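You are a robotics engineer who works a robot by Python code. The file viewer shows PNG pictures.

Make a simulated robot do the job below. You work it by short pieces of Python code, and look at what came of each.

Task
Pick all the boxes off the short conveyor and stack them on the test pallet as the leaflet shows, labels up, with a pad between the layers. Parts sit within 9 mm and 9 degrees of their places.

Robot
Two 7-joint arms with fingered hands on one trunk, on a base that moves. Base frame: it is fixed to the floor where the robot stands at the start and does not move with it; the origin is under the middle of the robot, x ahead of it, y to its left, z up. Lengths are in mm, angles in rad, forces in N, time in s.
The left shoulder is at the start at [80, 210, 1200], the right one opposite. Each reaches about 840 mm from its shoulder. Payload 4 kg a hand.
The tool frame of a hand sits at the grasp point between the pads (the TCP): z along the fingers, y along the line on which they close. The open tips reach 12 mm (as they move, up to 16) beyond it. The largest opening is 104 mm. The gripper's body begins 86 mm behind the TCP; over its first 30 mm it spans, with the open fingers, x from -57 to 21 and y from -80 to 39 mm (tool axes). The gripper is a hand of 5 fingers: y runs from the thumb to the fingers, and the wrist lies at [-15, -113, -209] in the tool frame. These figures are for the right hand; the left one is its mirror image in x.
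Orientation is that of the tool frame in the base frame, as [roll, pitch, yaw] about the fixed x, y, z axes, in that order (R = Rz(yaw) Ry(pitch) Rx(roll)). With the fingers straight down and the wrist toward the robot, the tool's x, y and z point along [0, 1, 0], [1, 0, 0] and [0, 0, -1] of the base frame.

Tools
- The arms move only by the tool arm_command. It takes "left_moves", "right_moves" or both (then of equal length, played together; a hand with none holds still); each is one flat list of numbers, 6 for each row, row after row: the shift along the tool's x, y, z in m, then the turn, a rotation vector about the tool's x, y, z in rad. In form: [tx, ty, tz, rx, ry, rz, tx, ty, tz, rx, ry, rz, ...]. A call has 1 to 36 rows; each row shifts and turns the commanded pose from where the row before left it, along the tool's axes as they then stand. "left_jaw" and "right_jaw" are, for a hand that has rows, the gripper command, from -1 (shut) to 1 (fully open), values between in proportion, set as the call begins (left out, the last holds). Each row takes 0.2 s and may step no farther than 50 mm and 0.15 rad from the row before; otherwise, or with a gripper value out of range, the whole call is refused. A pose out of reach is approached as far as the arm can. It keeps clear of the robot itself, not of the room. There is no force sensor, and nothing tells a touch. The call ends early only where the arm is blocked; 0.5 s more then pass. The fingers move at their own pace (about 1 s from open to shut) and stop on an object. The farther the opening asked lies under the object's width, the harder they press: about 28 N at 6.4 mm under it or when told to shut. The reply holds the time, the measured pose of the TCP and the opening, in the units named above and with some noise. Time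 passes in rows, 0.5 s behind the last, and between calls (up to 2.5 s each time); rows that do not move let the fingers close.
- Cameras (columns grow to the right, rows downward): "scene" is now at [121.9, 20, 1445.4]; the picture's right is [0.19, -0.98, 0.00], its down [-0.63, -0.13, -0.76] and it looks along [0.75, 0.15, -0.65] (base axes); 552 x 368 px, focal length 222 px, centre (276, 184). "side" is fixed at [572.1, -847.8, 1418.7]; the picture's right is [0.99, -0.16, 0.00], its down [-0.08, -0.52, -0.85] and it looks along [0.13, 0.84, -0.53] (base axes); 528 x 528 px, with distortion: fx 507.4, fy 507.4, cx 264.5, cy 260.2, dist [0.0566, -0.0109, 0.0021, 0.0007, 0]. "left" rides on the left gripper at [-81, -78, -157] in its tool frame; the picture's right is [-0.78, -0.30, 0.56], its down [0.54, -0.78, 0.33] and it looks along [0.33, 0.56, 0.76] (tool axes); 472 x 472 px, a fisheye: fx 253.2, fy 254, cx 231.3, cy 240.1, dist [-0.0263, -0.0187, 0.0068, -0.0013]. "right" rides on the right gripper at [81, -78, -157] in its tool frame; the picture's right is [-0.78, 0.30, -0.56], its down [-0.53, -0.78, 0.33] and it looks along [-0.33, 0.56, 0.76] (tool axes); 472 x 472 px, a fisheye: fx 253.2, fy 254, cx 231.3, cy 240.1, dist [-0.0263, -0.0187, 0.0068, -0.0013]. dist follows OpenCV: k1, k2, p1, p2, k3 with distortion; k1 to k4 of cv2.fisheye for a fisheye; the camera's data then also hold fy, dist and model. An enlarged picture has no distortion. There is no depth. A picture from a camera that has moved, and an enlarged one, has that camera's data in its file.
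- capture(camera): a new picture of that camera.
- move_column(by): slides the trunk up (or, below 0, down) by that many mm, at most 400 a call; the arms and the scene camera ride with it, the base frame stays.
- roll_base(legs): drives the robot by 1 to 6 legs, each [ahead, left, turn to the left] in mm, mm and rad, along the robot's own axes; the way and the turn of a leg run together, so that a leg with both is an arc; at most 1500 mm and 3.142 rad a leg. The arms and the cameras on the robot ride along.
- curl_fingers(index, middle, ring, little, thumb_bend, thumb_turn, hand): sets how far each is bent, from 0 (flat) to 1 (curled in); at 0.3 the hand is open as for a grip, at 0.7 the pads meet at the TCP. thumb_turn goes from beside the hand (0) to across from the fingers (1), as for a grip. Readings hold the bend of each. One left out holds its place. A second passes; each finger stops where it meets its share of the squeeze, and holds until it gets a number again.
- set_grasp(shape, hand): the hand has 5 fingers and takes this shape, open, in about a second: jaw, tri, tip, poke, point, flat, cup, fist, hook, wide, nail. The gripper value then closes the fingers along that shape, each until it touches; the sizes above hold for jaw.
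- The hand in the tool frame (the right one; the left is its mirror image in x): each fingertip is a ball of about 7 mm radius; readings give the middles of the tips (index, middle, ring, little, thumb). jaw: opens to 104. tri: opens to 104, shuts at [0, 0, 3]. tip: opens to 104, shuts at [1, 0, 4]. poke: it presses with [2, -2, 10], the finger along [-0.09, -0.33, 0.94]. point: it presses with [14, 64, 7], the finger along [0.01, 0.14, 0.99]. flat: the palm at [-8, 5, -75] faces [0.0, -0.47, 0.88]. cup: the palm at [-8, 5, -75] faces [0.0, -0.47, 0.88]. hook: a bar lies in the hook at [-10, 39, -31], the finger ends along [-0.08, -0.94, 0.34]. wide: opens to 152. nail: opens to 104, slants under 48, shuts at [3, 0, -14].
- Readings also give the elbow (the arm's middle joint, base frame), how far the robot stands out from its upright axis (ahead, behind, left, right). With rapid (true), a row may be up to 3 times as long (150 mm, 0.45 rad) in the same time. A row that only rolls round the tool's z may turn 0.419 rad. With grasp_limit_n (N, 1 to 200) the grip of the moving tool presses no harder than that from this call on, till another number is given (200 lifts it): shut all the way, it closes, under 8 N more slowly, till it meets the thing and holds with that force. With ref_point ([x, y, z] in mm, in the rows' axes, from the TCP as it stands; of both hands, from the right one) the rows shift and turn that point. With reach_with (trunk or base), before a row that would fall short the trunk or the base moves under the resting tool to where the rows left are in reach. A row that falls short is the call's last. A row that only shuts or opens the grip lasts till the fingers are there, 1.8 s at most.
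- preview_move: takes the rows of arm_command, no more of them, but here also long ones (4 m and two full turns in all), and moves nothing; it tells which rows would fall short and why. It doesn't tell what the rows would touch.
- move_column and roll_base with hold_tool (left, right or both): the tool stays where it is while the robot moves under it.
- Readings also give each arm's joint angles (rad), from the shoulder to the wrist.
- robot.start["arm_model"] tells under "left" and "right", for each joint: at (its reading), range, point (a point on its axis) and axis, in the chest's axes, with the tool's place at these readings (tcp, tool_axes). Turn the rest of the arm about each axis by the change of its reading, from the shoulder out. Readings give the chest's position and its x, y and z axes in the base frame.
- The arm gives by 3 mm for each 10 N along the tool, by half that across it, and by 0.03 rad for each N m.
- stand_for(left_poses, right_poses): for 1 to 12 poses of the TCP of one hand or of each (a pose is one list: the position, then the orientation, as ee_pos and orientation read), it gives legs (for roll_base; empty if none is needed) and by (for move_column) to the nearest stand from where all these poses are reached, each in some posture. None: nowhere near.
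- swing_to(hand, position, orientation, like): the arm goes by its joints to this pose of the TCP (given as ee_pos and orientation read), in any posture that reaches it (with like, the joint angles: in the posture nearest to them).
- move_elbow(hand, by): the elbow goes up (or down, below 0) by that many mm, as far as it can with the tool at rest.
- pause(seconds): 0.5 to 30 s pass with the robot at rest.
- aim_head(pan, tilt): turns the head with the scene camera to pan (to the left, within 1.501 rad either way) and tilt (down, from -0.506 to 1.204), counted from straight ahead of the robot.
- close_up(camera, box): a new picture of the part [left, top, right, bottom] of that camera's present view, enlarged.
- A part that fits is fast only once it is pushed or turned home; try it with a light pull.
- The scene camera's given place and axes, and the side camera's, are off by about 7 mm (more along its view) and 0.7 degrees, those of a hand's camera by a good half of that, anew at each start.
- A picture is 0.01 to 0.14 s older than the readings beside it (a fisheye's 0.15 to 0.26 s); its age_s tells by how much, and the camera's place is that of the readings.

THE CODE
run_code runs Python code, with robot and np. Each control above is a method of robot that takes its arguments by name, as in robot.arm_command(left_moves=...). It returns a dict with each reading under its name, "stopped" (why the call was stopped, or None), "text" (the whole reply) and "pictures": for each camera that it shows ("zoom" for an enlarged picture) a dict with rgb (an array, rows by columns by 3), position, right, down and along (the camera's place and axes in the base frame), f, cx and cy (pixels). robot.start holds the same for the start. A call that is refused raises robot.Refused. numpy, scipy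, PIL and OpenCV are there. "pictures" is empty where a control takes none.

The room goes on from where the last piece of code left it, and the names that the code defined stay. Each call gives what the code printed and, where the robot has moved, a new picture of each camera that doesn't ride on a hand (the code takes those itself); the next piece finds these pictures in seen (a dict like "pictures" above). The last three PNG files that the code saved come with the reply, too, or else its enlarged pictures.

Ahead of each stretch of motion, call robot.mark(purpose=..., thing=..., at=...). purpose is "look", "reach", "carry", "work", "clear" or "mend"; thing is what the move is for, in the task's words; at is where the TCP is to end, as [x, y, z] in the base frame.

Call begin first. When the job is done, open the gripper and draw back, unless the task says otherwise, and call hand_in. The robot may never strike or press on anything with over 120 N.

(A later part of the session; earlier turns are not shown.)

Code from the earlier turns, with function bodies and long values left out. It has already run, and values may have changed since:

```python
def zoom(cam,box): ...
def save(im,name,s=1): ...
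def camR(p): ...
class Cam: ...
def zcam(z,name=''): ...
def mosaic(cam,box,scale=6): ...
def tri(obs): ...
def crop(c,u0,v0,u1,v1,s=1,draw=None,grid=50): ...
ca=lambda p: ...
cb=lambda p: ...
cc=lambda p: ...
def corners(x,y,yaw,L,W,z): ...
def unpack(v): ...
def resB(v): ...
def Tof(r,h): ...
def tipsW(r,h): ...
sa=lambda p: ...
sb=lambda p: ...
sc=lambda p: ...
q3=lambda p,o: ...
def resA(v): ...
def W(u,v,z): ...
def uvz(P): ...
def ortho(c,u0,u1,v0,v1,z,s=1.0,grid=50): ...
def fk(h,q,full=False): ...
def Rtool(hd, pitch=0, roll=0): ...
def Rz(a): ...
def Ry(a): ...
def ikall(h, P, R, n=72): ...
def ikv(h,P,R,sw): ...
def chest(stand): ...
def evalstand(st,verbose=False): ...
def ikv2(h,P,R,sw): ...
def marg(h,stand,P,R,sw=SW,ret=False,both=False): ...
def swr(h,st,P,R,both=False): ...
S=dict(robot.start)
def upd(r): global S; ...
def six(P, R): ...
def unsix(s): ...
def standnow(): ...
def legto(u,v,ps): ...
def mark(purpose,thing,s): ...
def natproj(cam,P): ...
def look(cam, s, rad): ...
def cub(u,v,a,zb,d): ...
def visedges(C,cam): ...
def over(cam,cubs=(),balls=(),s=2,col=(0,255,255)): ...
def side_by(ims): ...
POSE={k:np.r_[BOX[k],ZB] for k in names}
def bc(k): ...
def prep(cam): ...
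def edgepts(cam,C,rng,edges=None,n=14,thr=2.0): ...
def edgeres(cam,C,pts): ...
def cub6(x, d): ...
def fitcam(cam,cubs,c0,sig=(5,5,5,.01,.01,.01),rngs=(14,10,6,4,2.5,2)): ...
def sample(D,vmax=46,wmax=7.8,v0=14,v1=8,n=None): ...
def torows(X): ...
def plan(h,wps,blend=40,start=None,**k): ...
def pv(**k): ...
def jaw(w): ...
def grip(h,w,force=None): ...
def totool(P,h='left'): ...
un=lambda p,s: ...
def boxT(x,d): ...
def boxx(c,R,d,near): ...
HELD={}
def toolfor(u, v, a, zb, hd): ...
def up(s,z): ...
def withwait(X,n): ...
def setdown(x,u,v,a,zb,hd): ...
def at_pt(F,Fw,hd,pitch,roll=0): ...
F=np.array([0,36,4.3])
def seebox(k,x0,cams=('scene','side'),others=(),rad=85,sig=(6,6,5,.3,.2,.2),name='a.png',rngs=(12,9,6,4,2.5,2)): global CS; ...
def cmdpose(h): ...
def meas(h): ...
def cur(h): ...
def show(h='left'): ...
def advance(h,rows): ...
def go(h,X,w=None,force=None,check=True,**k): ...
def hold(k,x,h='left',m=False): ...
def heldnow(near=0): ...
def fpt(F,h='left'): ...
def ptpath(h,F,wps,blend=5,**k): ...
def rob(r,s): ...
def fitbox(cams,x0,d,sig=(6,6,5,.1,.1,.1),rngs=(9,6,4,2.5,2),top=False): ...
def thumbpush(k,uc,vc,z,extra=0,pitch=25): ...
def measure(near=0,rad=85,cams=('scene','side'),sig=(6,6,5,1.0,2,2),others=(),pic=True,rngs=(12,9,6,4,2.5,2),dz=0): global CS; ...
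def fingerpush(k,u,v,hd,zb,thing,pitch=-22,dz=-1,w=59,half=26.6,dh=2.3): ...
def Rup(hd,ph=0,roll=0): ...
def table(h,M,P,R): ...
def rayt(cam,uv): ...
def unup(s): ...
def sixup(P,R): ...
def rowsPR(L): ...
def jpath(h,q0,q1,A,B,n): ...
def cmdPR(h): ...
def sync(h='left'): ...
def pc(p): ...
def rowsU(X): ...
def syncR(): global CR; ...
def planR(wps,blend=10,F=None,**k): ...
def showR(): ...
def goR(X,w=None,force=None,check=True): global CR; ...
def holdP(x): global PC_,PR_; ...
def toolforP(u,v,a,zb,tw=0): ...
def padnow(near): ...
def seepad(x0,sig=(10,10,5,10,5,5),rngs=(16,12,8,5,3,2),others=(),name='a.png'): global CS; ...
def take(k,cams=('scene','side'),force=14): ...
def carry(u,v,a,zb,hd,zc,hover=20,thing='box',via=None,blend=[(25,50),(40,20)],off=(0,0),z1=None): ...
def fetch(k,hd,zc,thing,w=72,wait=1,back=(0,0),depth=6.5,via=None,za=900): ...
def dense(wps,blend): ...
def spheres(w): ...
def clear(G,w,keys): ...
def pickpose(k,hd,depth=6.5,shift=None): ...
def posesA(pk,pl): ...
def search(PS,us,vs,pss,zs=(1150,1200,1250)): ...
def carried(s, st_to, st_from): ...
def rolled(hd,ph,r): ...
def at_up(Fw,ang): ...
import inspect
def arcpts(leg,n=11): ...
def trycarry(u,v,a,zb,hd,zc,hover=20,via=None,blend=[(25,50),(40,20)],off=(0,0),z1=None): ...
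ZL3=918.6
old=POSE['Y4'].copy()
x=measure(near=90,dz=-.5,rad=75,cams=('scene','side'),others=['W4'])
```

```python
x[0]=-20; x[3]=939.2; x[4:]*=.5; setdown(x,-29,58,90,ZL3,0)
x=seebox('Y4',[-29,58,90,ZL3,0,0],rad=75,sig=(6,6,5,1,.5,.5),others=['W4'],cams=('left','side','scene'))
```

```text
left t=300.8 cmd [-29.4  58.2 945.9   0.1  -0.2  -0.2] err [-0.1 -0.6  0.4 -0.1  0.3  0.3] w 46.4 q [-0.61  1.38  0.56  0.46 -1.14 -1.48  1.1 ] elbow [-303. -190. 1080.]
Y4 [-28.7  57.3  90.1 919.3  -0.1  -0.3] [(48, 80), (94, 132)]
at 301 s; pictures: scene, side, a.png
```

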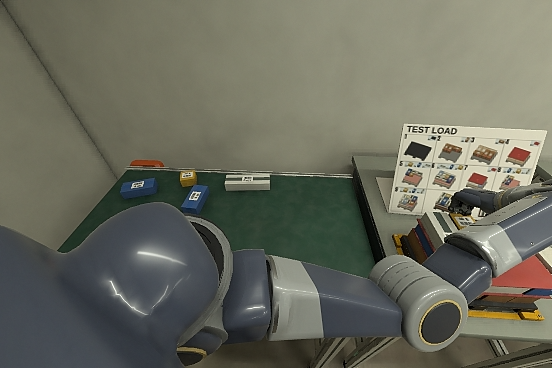

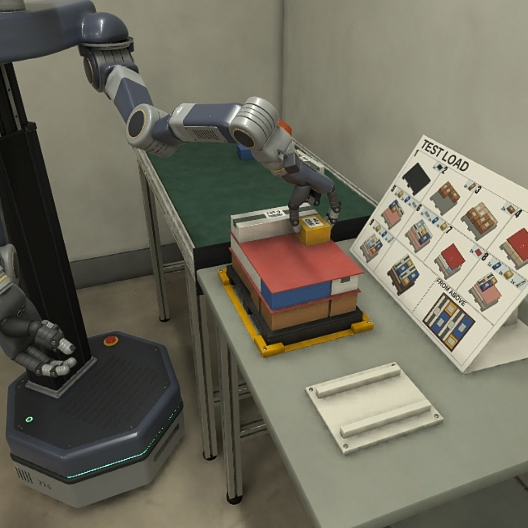

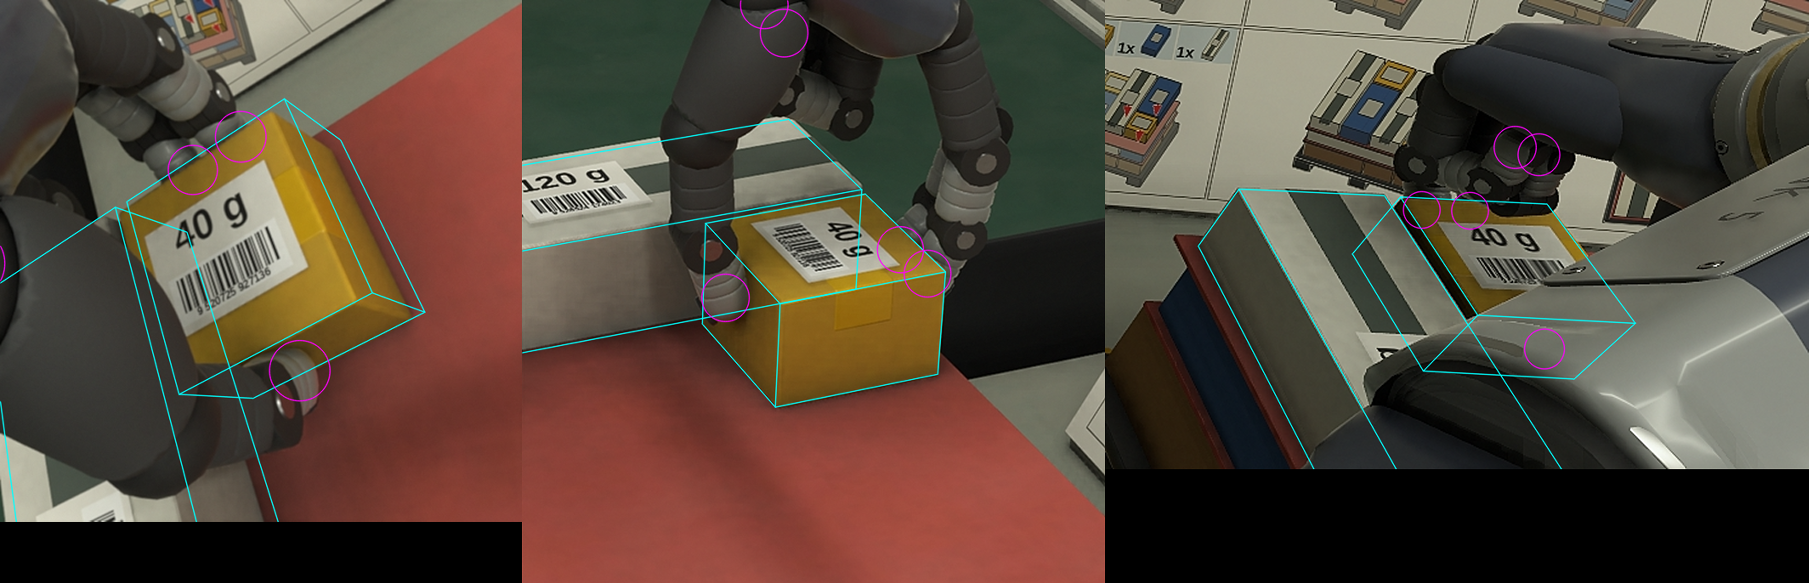

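```python
POSE['Y4'][3]=ZL3
fetch('U3',19,1000,'blue box',w=70,wait=2)
old=POSE['U3'].copy()
x=seebox('U3',np.r_[old,0,0],cams=('left','side','scene'),rad=90); print(old)
POSE['U3']=(old+POSE['U3'])/2
x=seebox('Y4',[-29,58,90,ZL3,0,0],rad=85,sig=(6,6,5,1,.5,.5),name='b.png',others=['W4'])
```

```text
resync [ 0.32 -0.24  0.86 -0.01  0.06 -0.02]
30 rows
left t=308.7 cmd [-1039.8   260.8   828.7    19.     -0.      0. ] err [ 0.7 -0.3 -0.8 -0.3  0.1  0.1] w 70.4 q [ 1.44  1.25  0.98  0.4  -0.45 -1.   -0.83] elbow [-757.    1. 1050.]
U3 [-1040.7   257.6   109.    800.5     0.     -0. ] [(116, 138), (29, 79)]
[-1039.362   259.675   109.045   800.6  ]
Y4 [-28.5  56.7  90.  919.5  -0.3  -0.3] [(58, 90), (78, 143)]
at 309 s; pictures: scene, side, a.png, b.png
```

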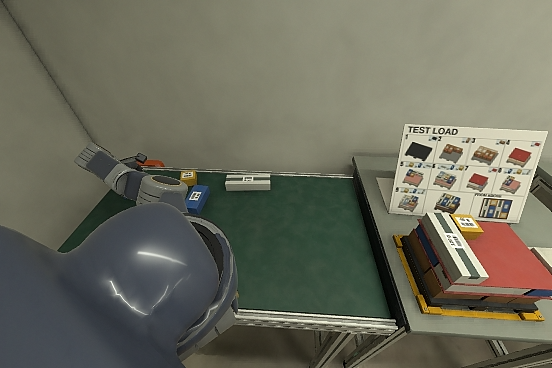

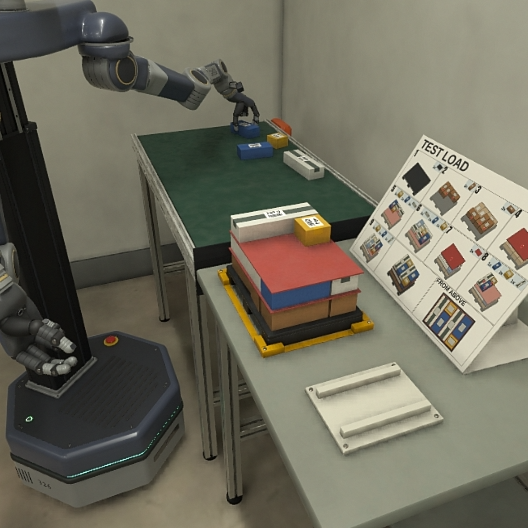

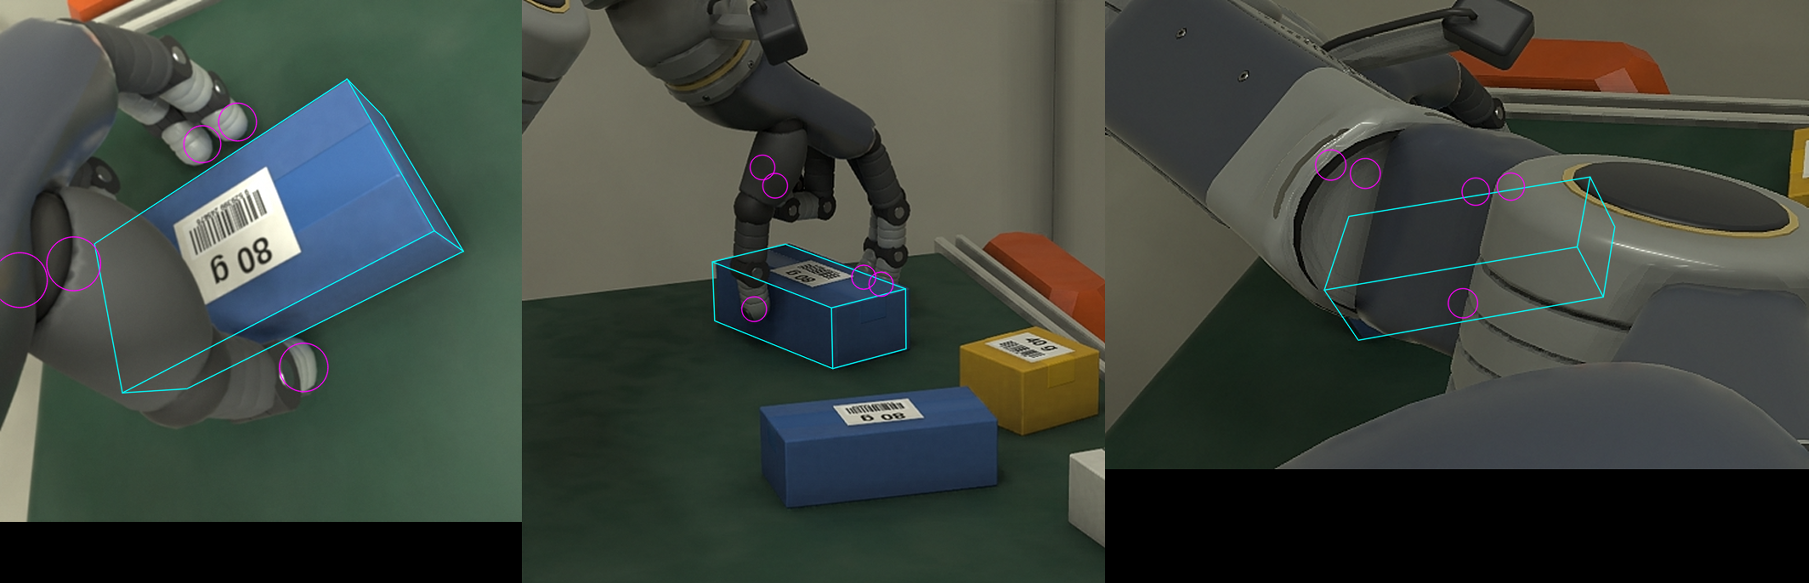

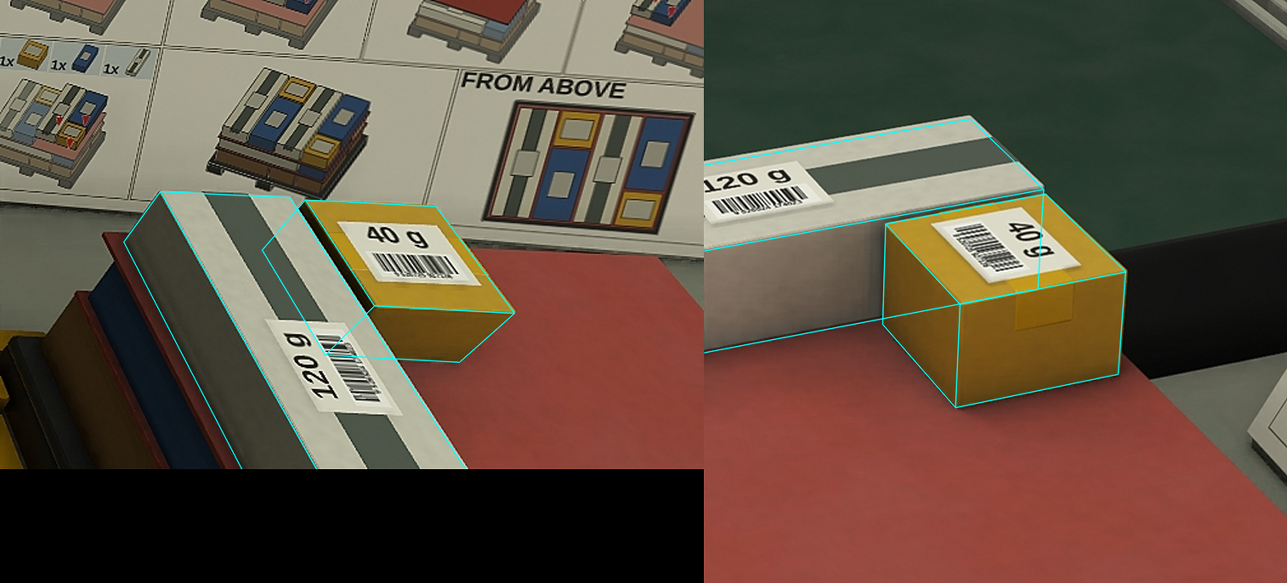

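```python
POSE['Y4'][3]=ZL3
take('U3',cams=('left','side'))
w_=S['left_grip_width']
if 43<w_<52 and np.abs(HELD['c']-[0,0,10.5]).max()<4.5:
    carry(-9,-29.5,0,ZL3,-90,1010,thing='blue box',z1=905,off=(3,-6))
    x=measure(near=0,dz=-.5,rad=95,cams=('scene','side'),others=['W4','Y4'])
```

```text
left t=310.4 cmd [-1039.8   260.8   828.7    19.     -0.      0. ] err [ 0.2 -0.1 -0.8 -0.3  0.1  0.1] w 47.2 q [ 1.44  1.25  0.98  0.4  -0.45 -1.   -0.83] elbow [-757.    0. 1054.]
[[-8.7, 30.1, 3.2], [9.2, 29.4, 4.5], [24.8, -6.5, -59.6], [35.9, -8.4, -65.3], [-0.4, -34.0, 3.0]] [0.53, 0.53, 0.98, 0.99, 0.51, 1.0]
resync [-0.51  0.39  0.44 -0.09  0.04  0.08]
pred [-1040.    258.6   109.    800.6     0.      0. ] fit [-1039.5   260.9   109.5   800.7    -0.     -0. ] [(73, 119), (56, 95)]
in hand [-0.2  0.2 10. ]
29 rows
left t=317.3 cmd [ -6.2 -35.3 965.9 -90.8   0.1   0.1] err [-0.9  1.2 -0.7 -0.  -0.3 -0.2] w 46.2 q [-0.82  1.48  1.29  0.92 -0.82 -1.33 -0.91] elbow [-298. -257. 1123.]
pred [ -6.  -35.5   0.  938.1  -0.   -0. ] fit [ -6.9 -35.   -1.3 937.9   0.9   0.1] [(43, 67), (154, 176)]
at 317 s; pictures: scene, side, a.png
```

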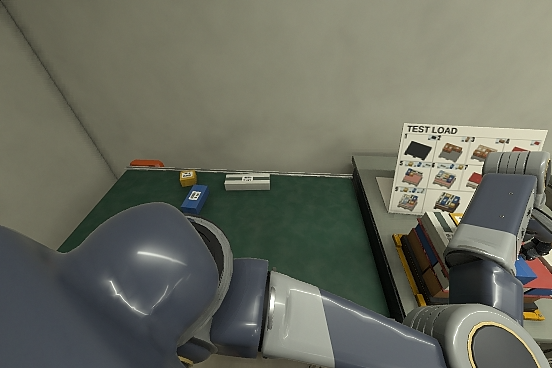

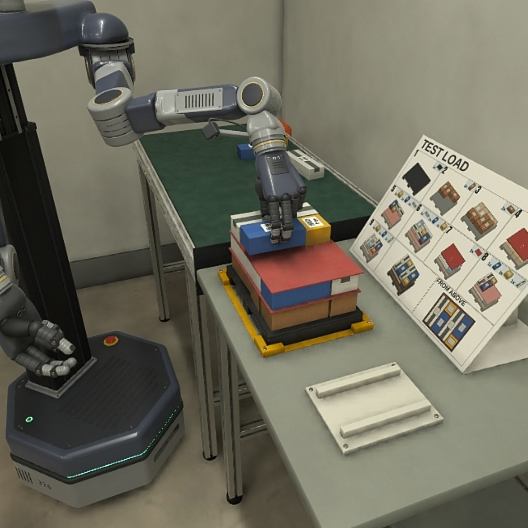

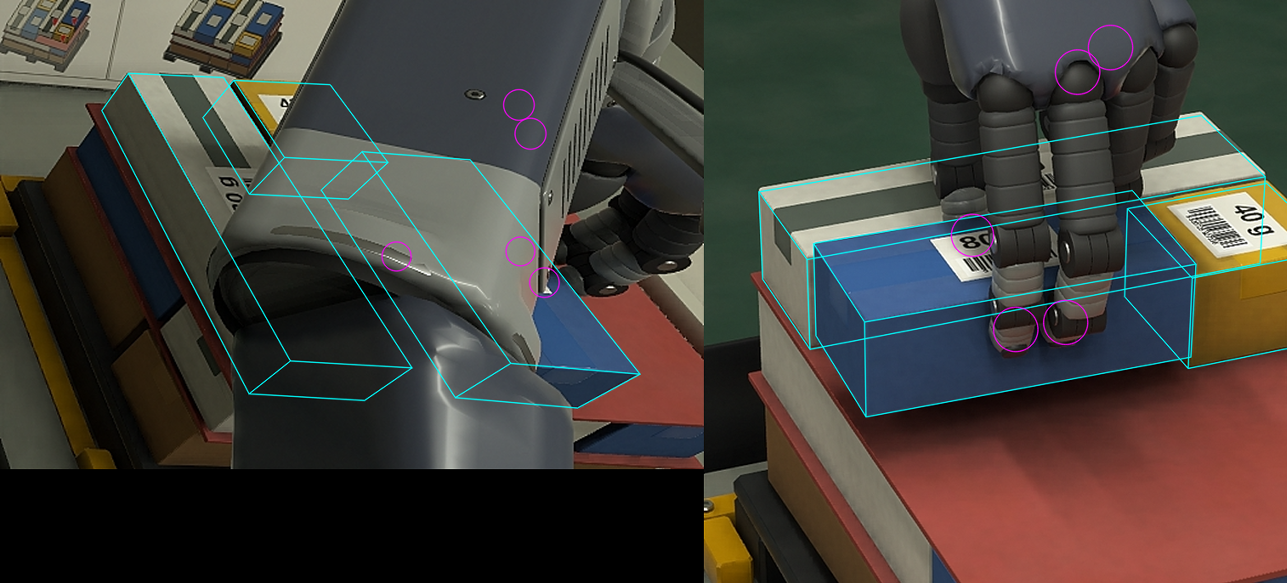

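```python
x[4:]*=.5; setdown(x,-9.5,-29.7,0,ZL3,-90)
x=seebox('U3',[-9.5,-29.7,0,ZL3,0,0],rad=95,sig=(6,6,5,1,.5,.5),others=['W4','Y4'],cams=('scene','side','left'))
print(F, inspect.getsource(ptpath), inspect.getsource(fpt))
```

```text
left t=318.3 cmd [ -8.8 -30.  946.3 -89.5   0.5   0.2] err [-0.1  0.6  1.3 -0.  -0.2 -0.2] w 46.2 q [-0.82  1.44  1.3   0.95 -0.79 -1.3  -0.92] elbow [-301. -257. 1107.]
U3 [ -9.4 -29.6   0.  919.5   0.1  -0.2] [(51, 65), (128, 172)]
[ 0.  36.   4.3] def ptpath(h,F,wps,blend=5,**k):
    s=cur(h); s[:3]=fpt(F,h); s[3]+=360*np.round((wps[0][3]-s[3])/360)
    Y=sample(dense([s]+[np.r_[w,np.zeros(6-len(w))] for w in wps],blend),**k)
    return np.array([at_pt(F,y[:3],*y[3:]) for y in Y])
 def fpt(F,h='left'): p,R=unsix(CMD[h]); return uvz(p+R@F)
at 318 s; pictures: scene, side, a.png
```

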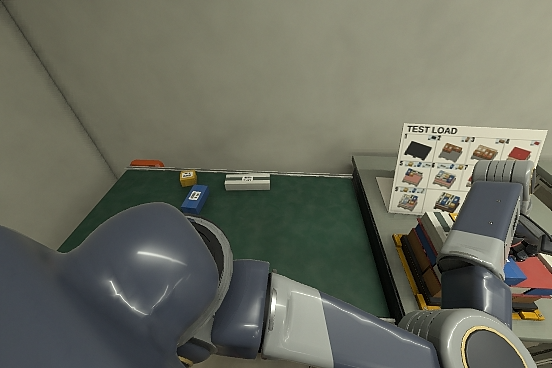

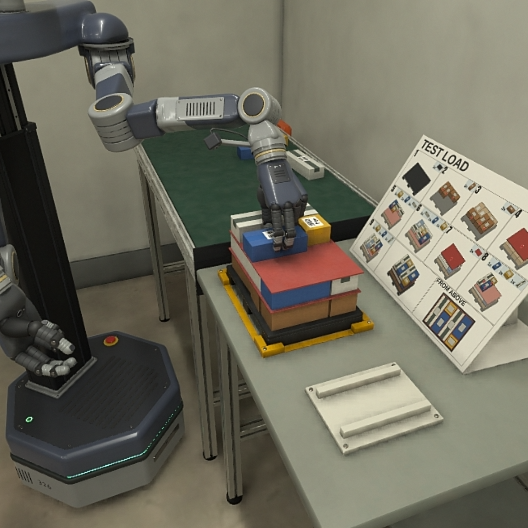

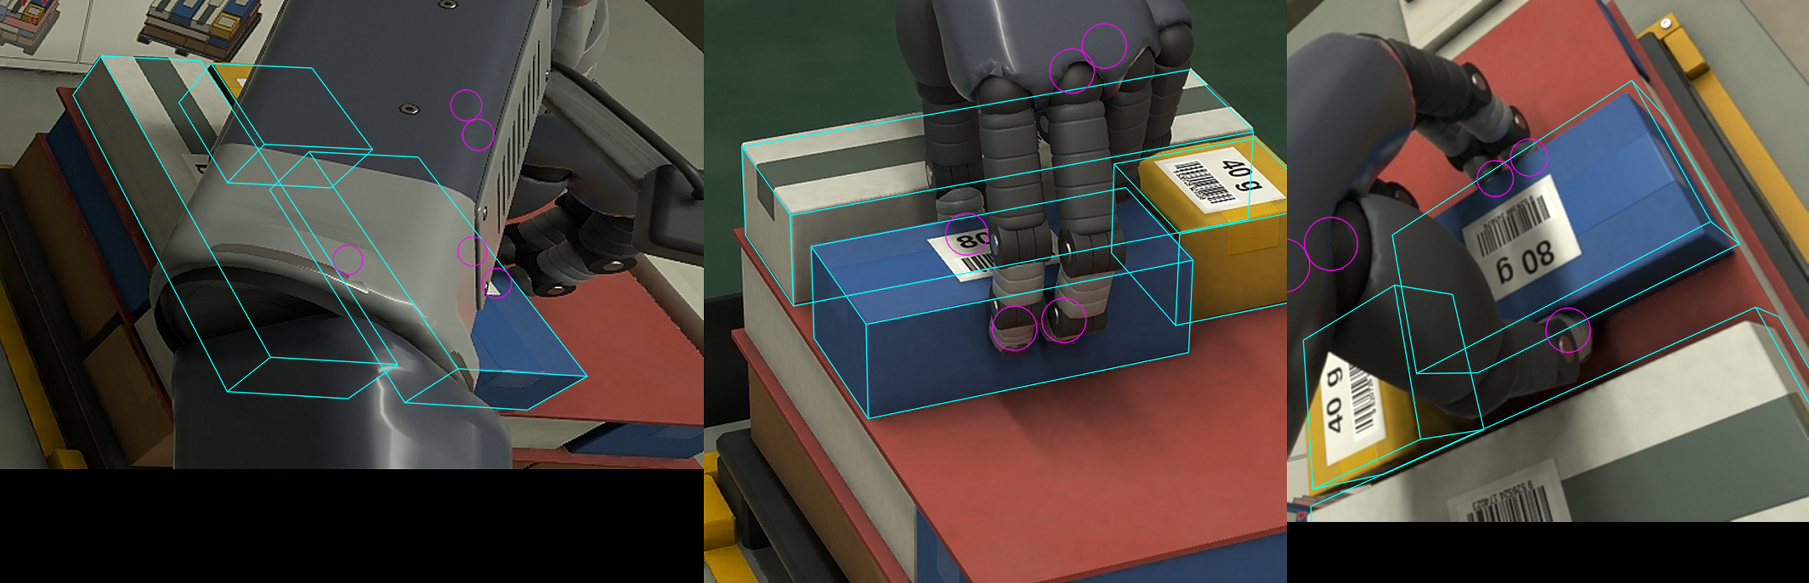

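```python
sync(); fingerpush('U3',-29,-29.6,-90,ZL3,'blue box',dz=0,pitch=-21,dh=1.2)
x=seebox('U3',[-29,-29.6,0,ZL3,0,0],rad=95,sig=(6,6,5,1,.5,.5),others=['W4','Y4'],cams=('scene','side','left'))
```

```text
resync [-0.19 -0.67 -0.2  -0.07 -0.05  0.02]
left t=321.5 cmd [-28.7 -30.3 959.1 -88.8 -21.    0. ] err [-0.3  1.3  0.   0.1 -0.1  0.1] w 59.0 q [-0.62  1.56  1.15  0.44 -1.03 -1.49 -0.56] elbow [-298. -194. 1140.]
U3 [-27.5 -30.2   0.7 919.5   0.2   0. ] [(22, 33), (120, 177)]
at 322 s; pictures: scene, side, a.png
```

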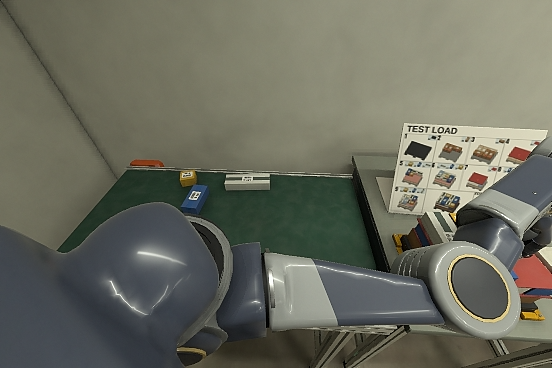

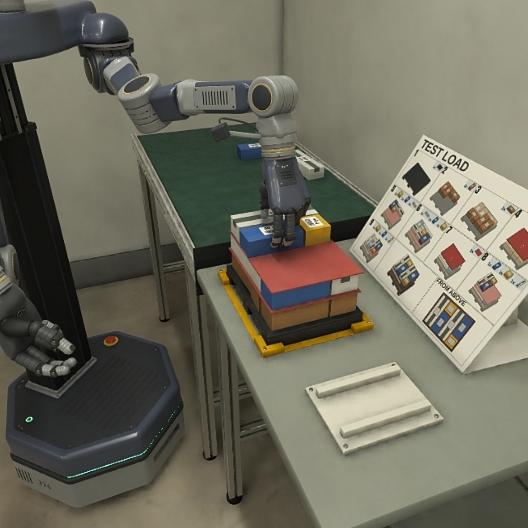

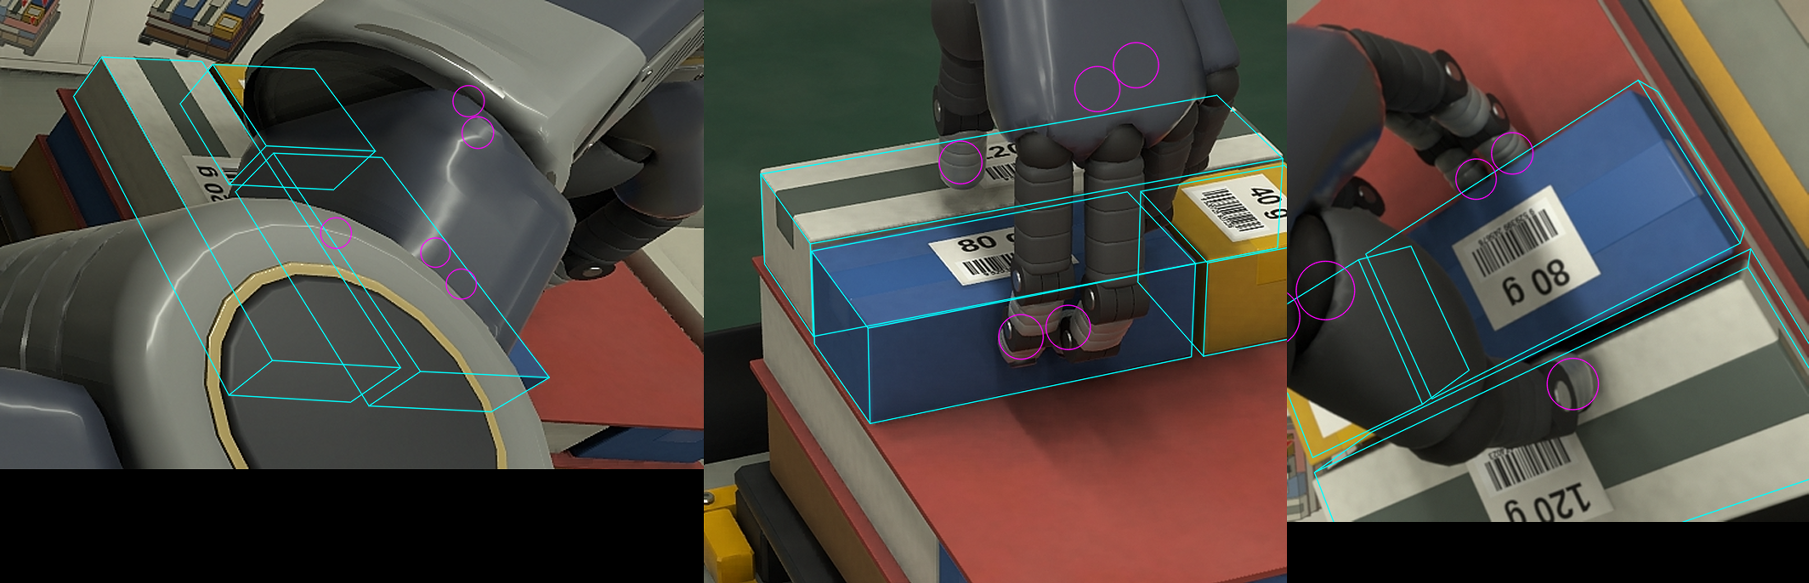

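```python
POSE['U3'][3]=ZL3
print(POSE['W3'],pickpose('W3',5))
fetch('W3',5,1005,'white box',w=70,wait=0,back=(4,0))
old=POSE['W3'].copy()
x=seebox('W3',np.r_[old,0,0],cams=('scene','side','left'),rad=105); print(old)
POSE['W3']=old
for k,p0 in (('U3',[-28,-30,0]),('Y4',[-28.5,57,90]),('W4',[-86.5,0,0])):
    x=seebox(k,p0+[ZL3+.5,0,0],rad=105,sig=(6,6,5,1,.5,.5),name='b.png',others=[j for j in ('U3','Y4','W4') if j!=k],rngs=(4,3,2.5,2))
```

```text
[-632.759  317.189   94.577  800.6  ] [-632.854  318.385  828.7      4.577    0.       0.   ]
21 rows
left t=326.9 cmd [-632.9  318.4  828.7    4.6   -0.    -0. ] err [ 1.   1.5  0.7 -0.2 -0.1  0.1] w 69.3 q [ 0.2   1.19  1.49  1.3  -0.75 -1.04 -0.77] elbow [-424.  -10. 1045.]
W3 [-632.6  316.9   94.7  800.6   -0.    -0.1] [(62, 104), (105, 140)]
[-632.759  317.189   94.577  800.6  ]
U3 [-27.7 -30.2   0.9 919.3  -0.1  -0.1] [(92, 109), (126, 173)]
Y4 [-28.2  56.9  89.7 919.4  -0.2  -0.2] [(45, 62), (65, 103)]
W4 [-86.6   0.2   0.3 919.7   0.4  -0.1] [(97, 166), (111, 142)]
at 327 s; pictures: scene, side, a.png, b.png
```

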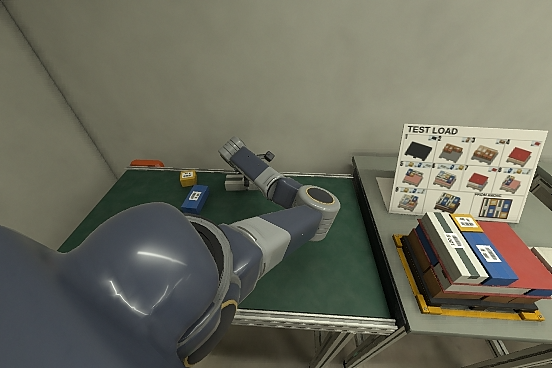

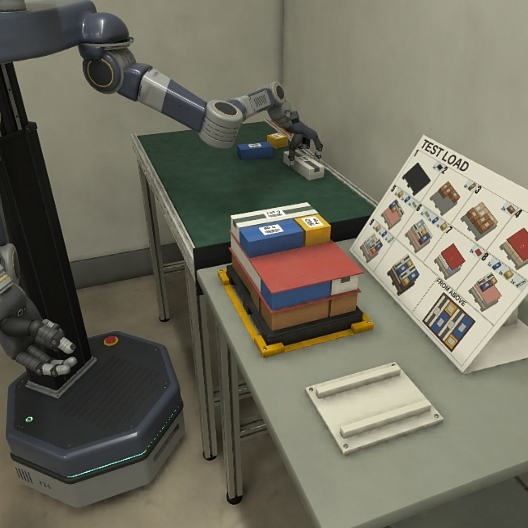

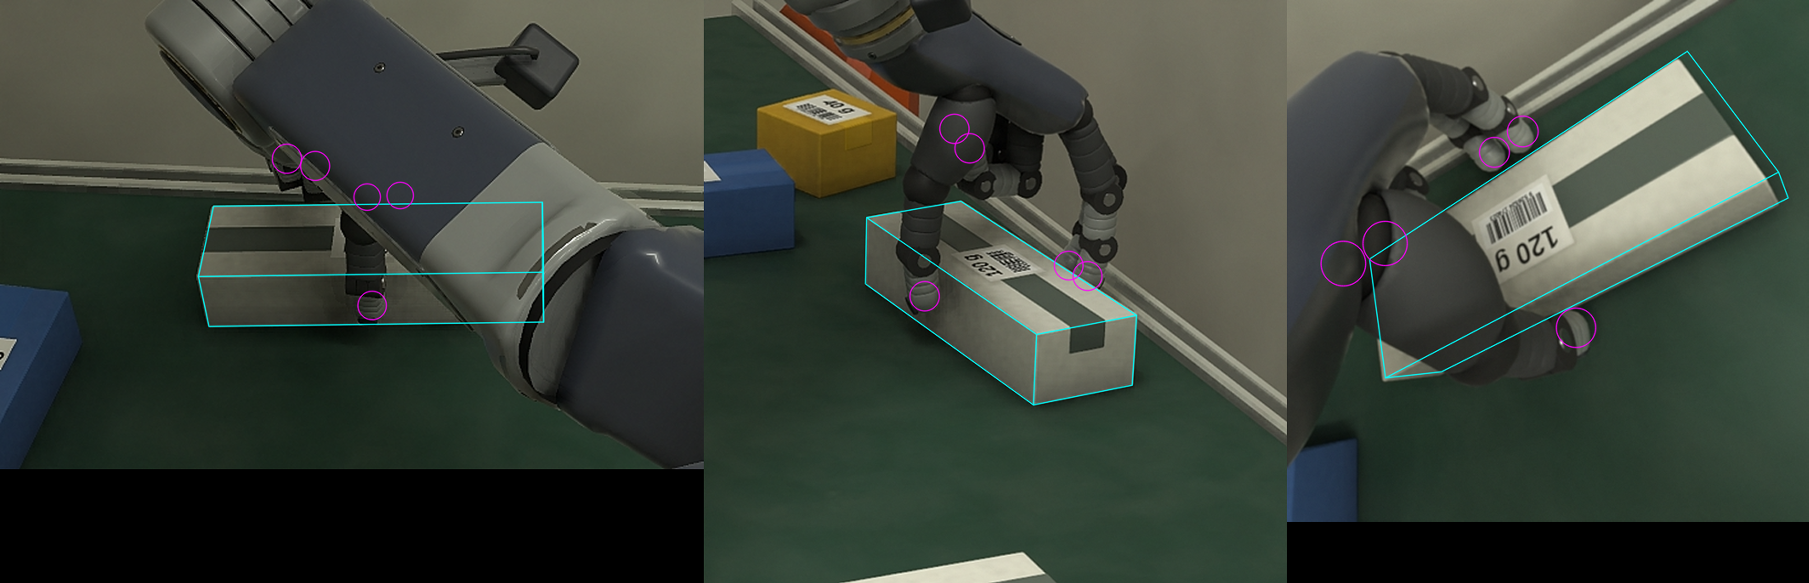

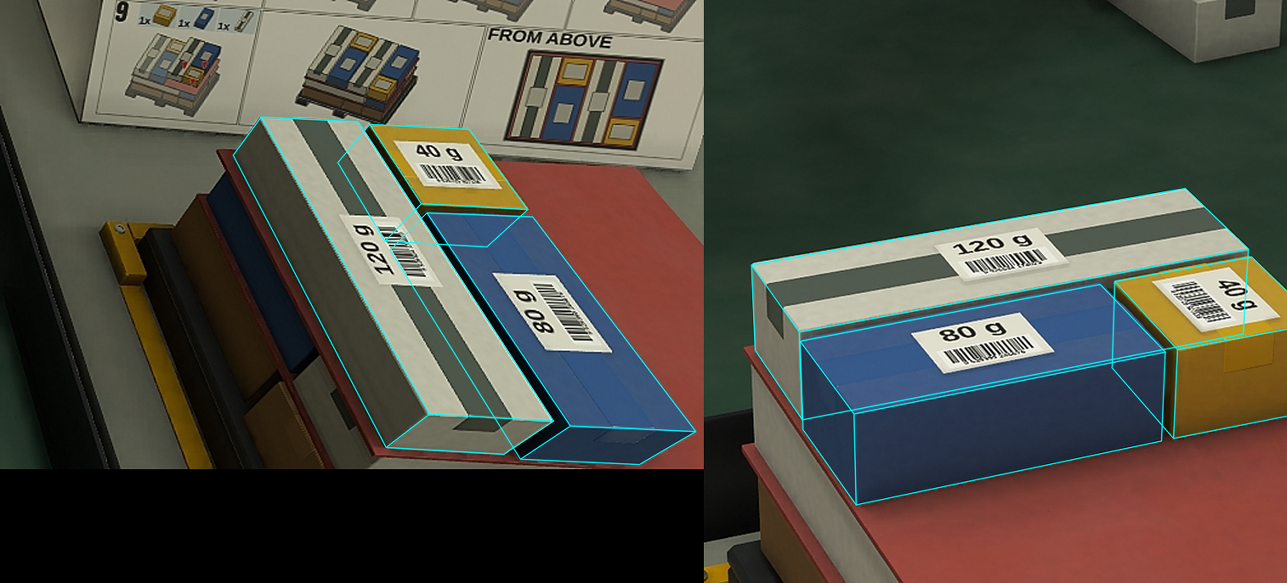

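```python
for k in ('U3','Y4','W4'): POSE[k][3]=ZL3
take('W3',cams=('scene','side'))
A2s=(-465,-447,-60)
w_=S['left_grip_width']
if 43<w_<52 and np.abs(HELD['c']-[0,0,10.5]).max()<4.5:
    s=cur('left')
    X=plan('left',[up(s,905),[-560,230,950,-15,0,0]],blend=[(25,45)],v1=14); print(len(X)-1)
    mark('carry','white box',toolfor(29,0,0,ZL3,-90)); go('left',X)
    A=arcpts(legto(*A2s),6); print(np.c_[A,np.hypot(A[:,0]+304,A[:,1]+137)].round(0))
    r=upd(robot.roll_base(legs=[legto(*A2s)])); print(standnow(), r['stopped'])
    sync(); syncR(); show('left')
    print(trycarry(49,0,0,ZL3,-90,1010,off=(3,0),z1=cur('left')[2]+.1))
```

```text
left t=328.4 cmd [-632.9  318.4  828.7    4.6   -0.    -0. ] err [ 1.5  0.4  1.7 -0.3 -0.1  0.1] w 48.0 q [ 0.2   1.19  1.49  1.3  -0.75 -1.04 -0.77] elbow [-428.   -9. 1040.]
[[-8.0, 29.4, 3.6], [8.2, 28.9, 3.9], [25.1, -7.6, -58.5], [35.8, -8.0, -63.4], [0.2, -35.2, 3.1]] [0.53, 0.53, 0.97, 0.98, 0.5, 1.0]
pred [-632.8  317.2   94.6  800.6    0.    -0. ] fit [-632.5  316.5   94.7  800.6   -0.1   -0.1] [(59, 104), (128, 139)]
in hand [ 1.3 -2.2 12.5]
7
left t=330.4 cmd [-560.  230.  950.  -15.   -0.    0.] err [ 0.4 -0.1  0.7  0.   0.1  0.3] w 46.5 q [-0.06  1.37  1.37  1.75 -0.82 -1.5  -1.1 ] elbow [-367.  -50. 1089.]
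[[-499. -437.  -44.  358.]
 [-492. -438.  -47.  355.]
 [-485. -440.  -51.  353.]
 [-478. -442.  -54.  351.]
 [-472. -444.  -57.  350.]
 [-465. -447.  -60.  349.]]
[-465.185 -446.849  -60.057 1153.1  ] None
resync [218.63 -19.32   0.28 -15.81   0.02   0.04]
resync [  16.13 -176.09   -0.2   -15.84   -0.01    0.02]
left t=332.1 cmd [-341.4  210.7  950.3  -30.8    0.     0. ] err [-0.  -0.5  0.5 -0.1  0.1  0.1] w 46.4 q [-0.05  1.37  1.37  1.75 -0.82 -1.51 -1.1 ] elbow [-232. -111. 1091.]
14 rows
[[-341.0, 211.0, 950.0, -31.0], [-306.0, 192.0, 956.0, -36.0], [-233.0, 153.0, 967.0, -47.0], [-156.0, 111.0, 978.0, -59.0], [-79.0, 70.0, 990.0, -70.0], [-2.0, 29.0, 1001.0, -82.0], [53.0, -1.0, 997.0, -90.0], [54.0, -1.0, 968.0, -90.0]]
True
at 332 s; pictures: scene, side, a.png
```

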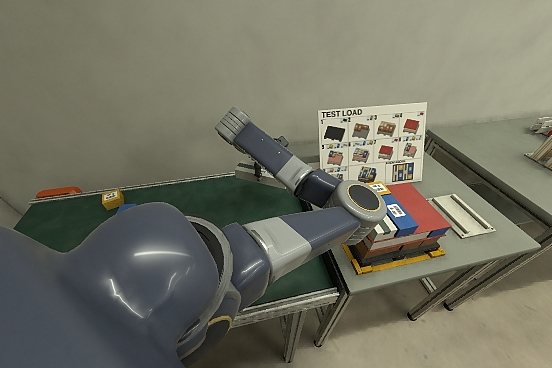

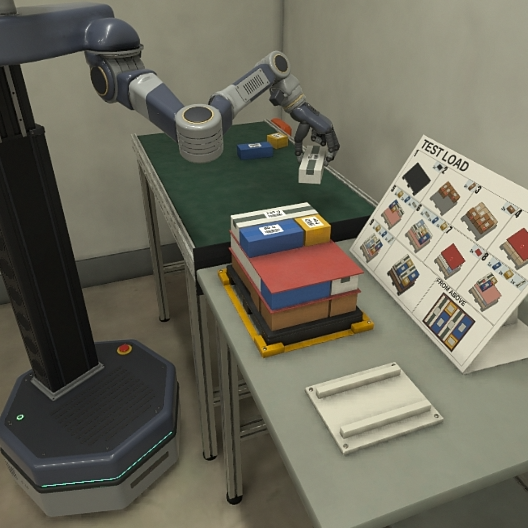

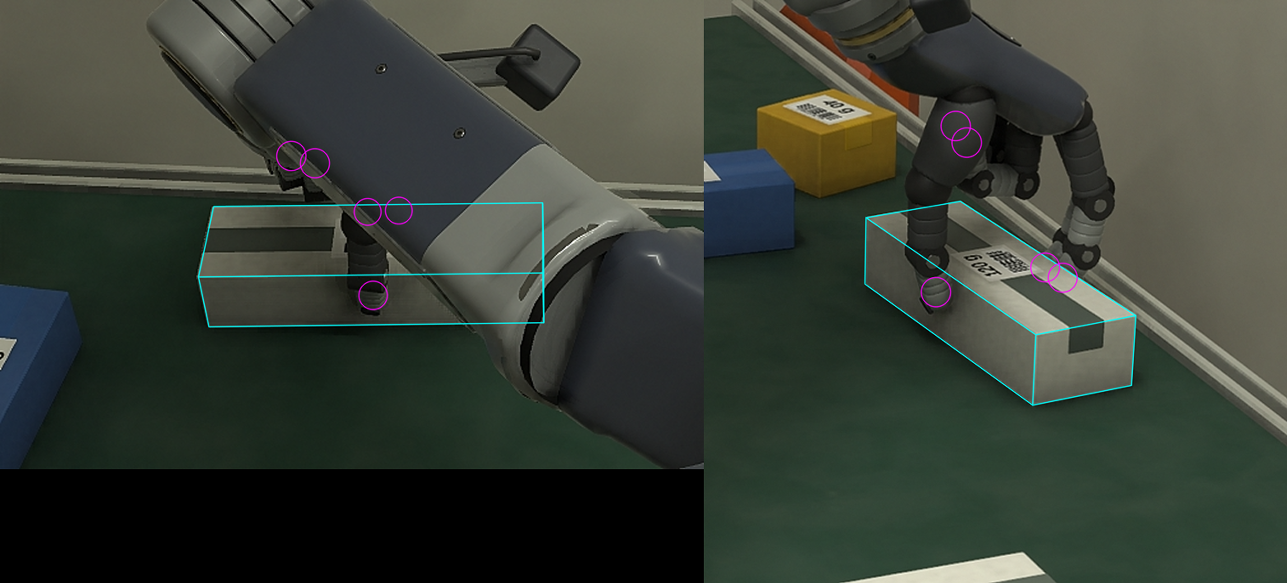

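```python
sync(); T=toolfor(49+3,0,0,ZL3+20,-90)
X=plan('left',[[-215,125,1012,-52,0,0],up(T,1012),T],blend=[60,(35,20)],v1=10); print(len(X)-1); print(X[:,:4].round(0).tolist())
mark('carry','white box',toolfor(29,0,0,ZL3,-90)); go('left',X)
x=measure(near=0,dz=-.5,rad=105,cams=('scene','side'),others=['U3','Y4'])
```

```text
14
[[-341.0, 211.0, 950.0, -31.0], [-330.0, 203.0, 956.0, -33.0], [-309.0, 189.0, 966.0, -36.0], [-278.0, 168.0, 981.0, -41.0], [-243.0, 145.0, 997.0, -47.0], [-206.0, 122.0, 1008.0, -53.0], [-166.0, 102.0, 1012.0, -59.0], [-125.0, 83.0, 1012.0, -65.0], [-85.0, 64.0, 1012.0, -71.0], [-44.0, 45.0, 1012.0, -76.0], [-4.0, 26.0, 1012.0, -82.0], [31.0, 9.0, 1012.0, -87.0], [53.0, -1.0, 998.0, -90.0], [54.0, -1.0, 979.0, -90.0], [54.0, -1.0, 968.0, -90.0]]
left t=336.0 cmd [ 54.2  -1.4 968.4 -90.4  -0.1   0.1] err [-1.2  0.1  0.9  0.3 -0.5 -0.1] w 45.7 q [-0.52  1.43  1.23  1.04 -0.74 -1.43 -0.97] elbow [-205. -240. 1110.]
pred [ 52.   -0.    0.  938.1   0.    0. ] fit [ 51.9  -0.4  -0.6 940.1   0.9   1.1] [(51, 73), (147, 172)]
at 336 s; pictures: scene, side, a.png
```

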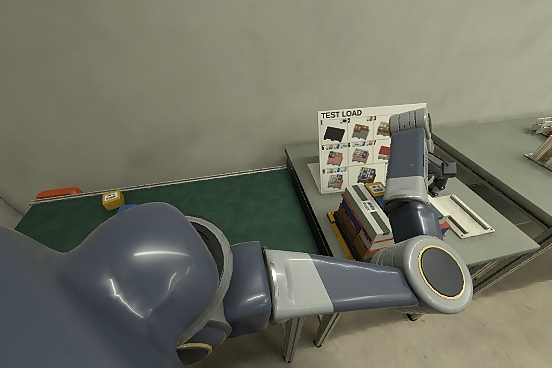

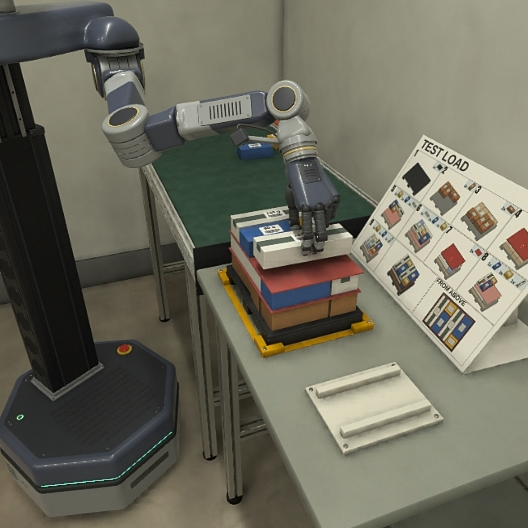

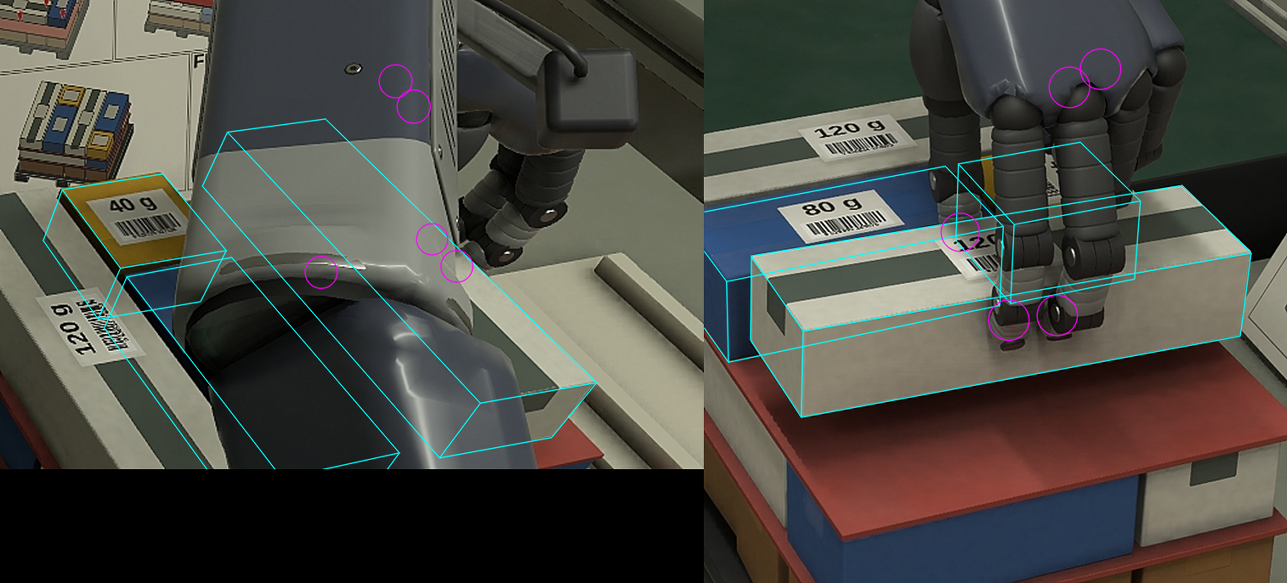

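```python
ZL3=919.0
x[4:]*=.5; setdown(x,49.5,0,0,ZL3,-90)
x=seebox('W3',[49.5,0,0,ZL3,0,0],rad=105,sig=(6,6,5,1,.5,.5),others=['U3','Y4'],cams=('scene','side','left'))
```

```text
left t=337.1 cmd [ 51.7  -1.1 947.  -89.8   0.4   0.6] err [-0.7  1.4  1.2 -0.  -0.2  0. ] w 45.7 q [-0.54  1.4   1.26  1.08 -0.73 -1.39 -1.01] elbow [-207. -247. 1097.]
W3 [ 49.4  -0.   -0.3 919.7   0.3  -0.2] [(50, 66), (167, 180)]
at 337 s; pictures: scene, side, a.png
```

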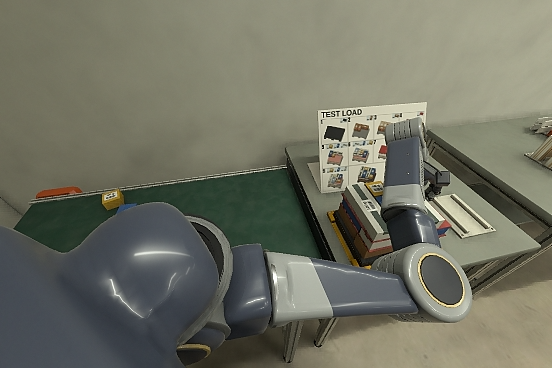

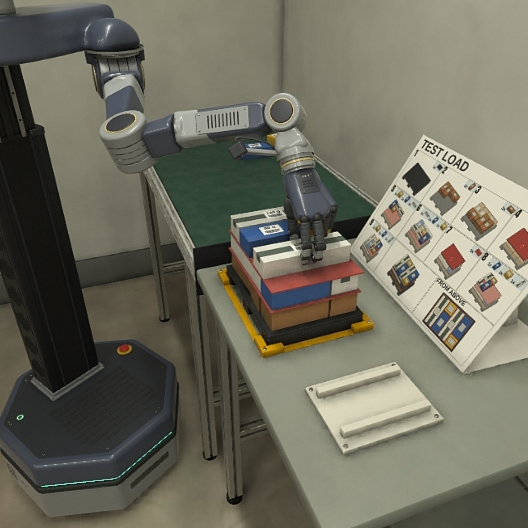

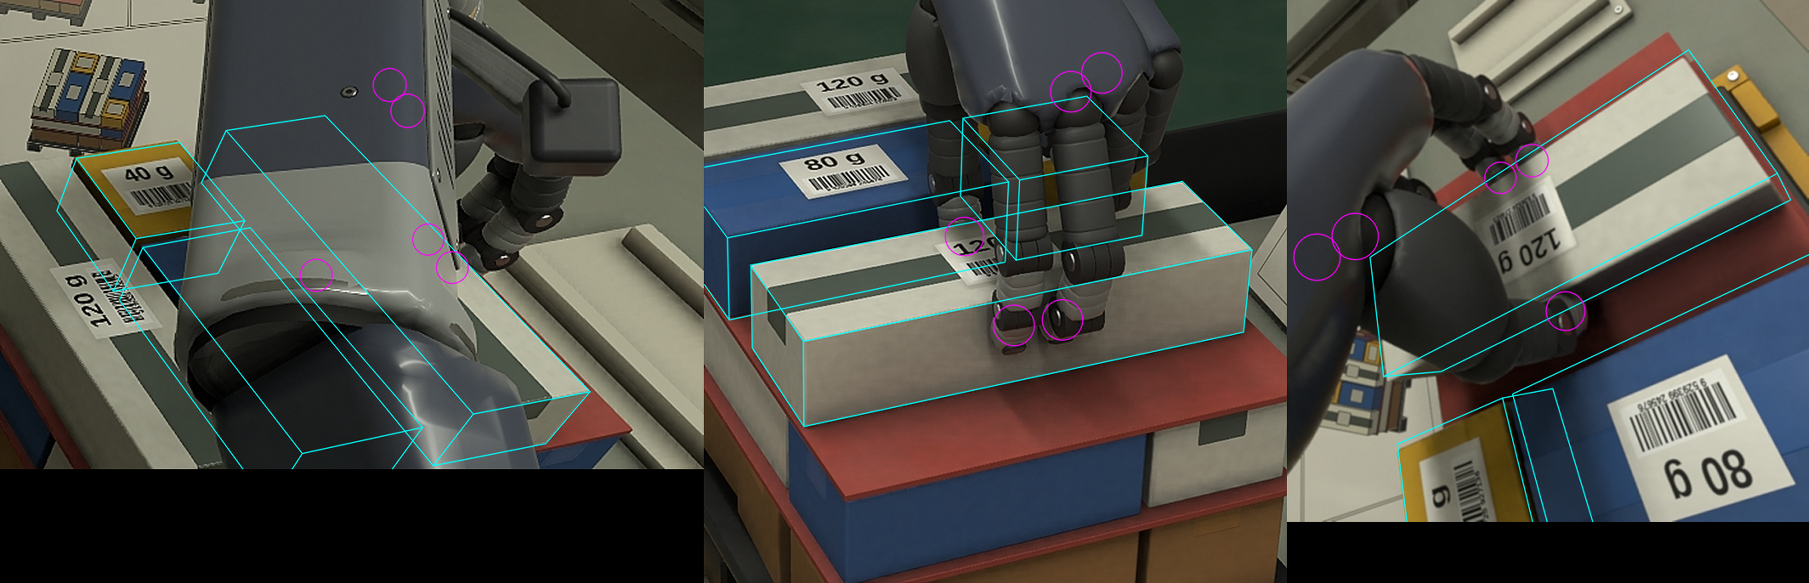

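```python
sync(); fingerpush('W3',29.3,0,-90,ZL3,'white box',dz=-.5,pitch=-21,dh=0.8)
x=seebox('W3',[29,0,0,ZL3,0,0],rad=105,sig=(6,6,5,1,.5,.5),others=['U3','Y4'],cams=('scene','side','left'))
```

```text
left t=340.4 cmd [ 29.6  -0.4 959.4 -89.2 -21.   -0. ] err [-0.6  0.1  0.3  0.2  0.3  0.1] w 59.6 q [-0.39  1.5   1.12  0.69 -0.98 -1.58 -0.72] elbow [-205. -201. 1121.]
W3 [ 28.5  -1.4  -0.4 918.8   0.5  -0.2] [(33, 56), (123, 172)]
at 340 s; pictures: scene, side, a.png
```

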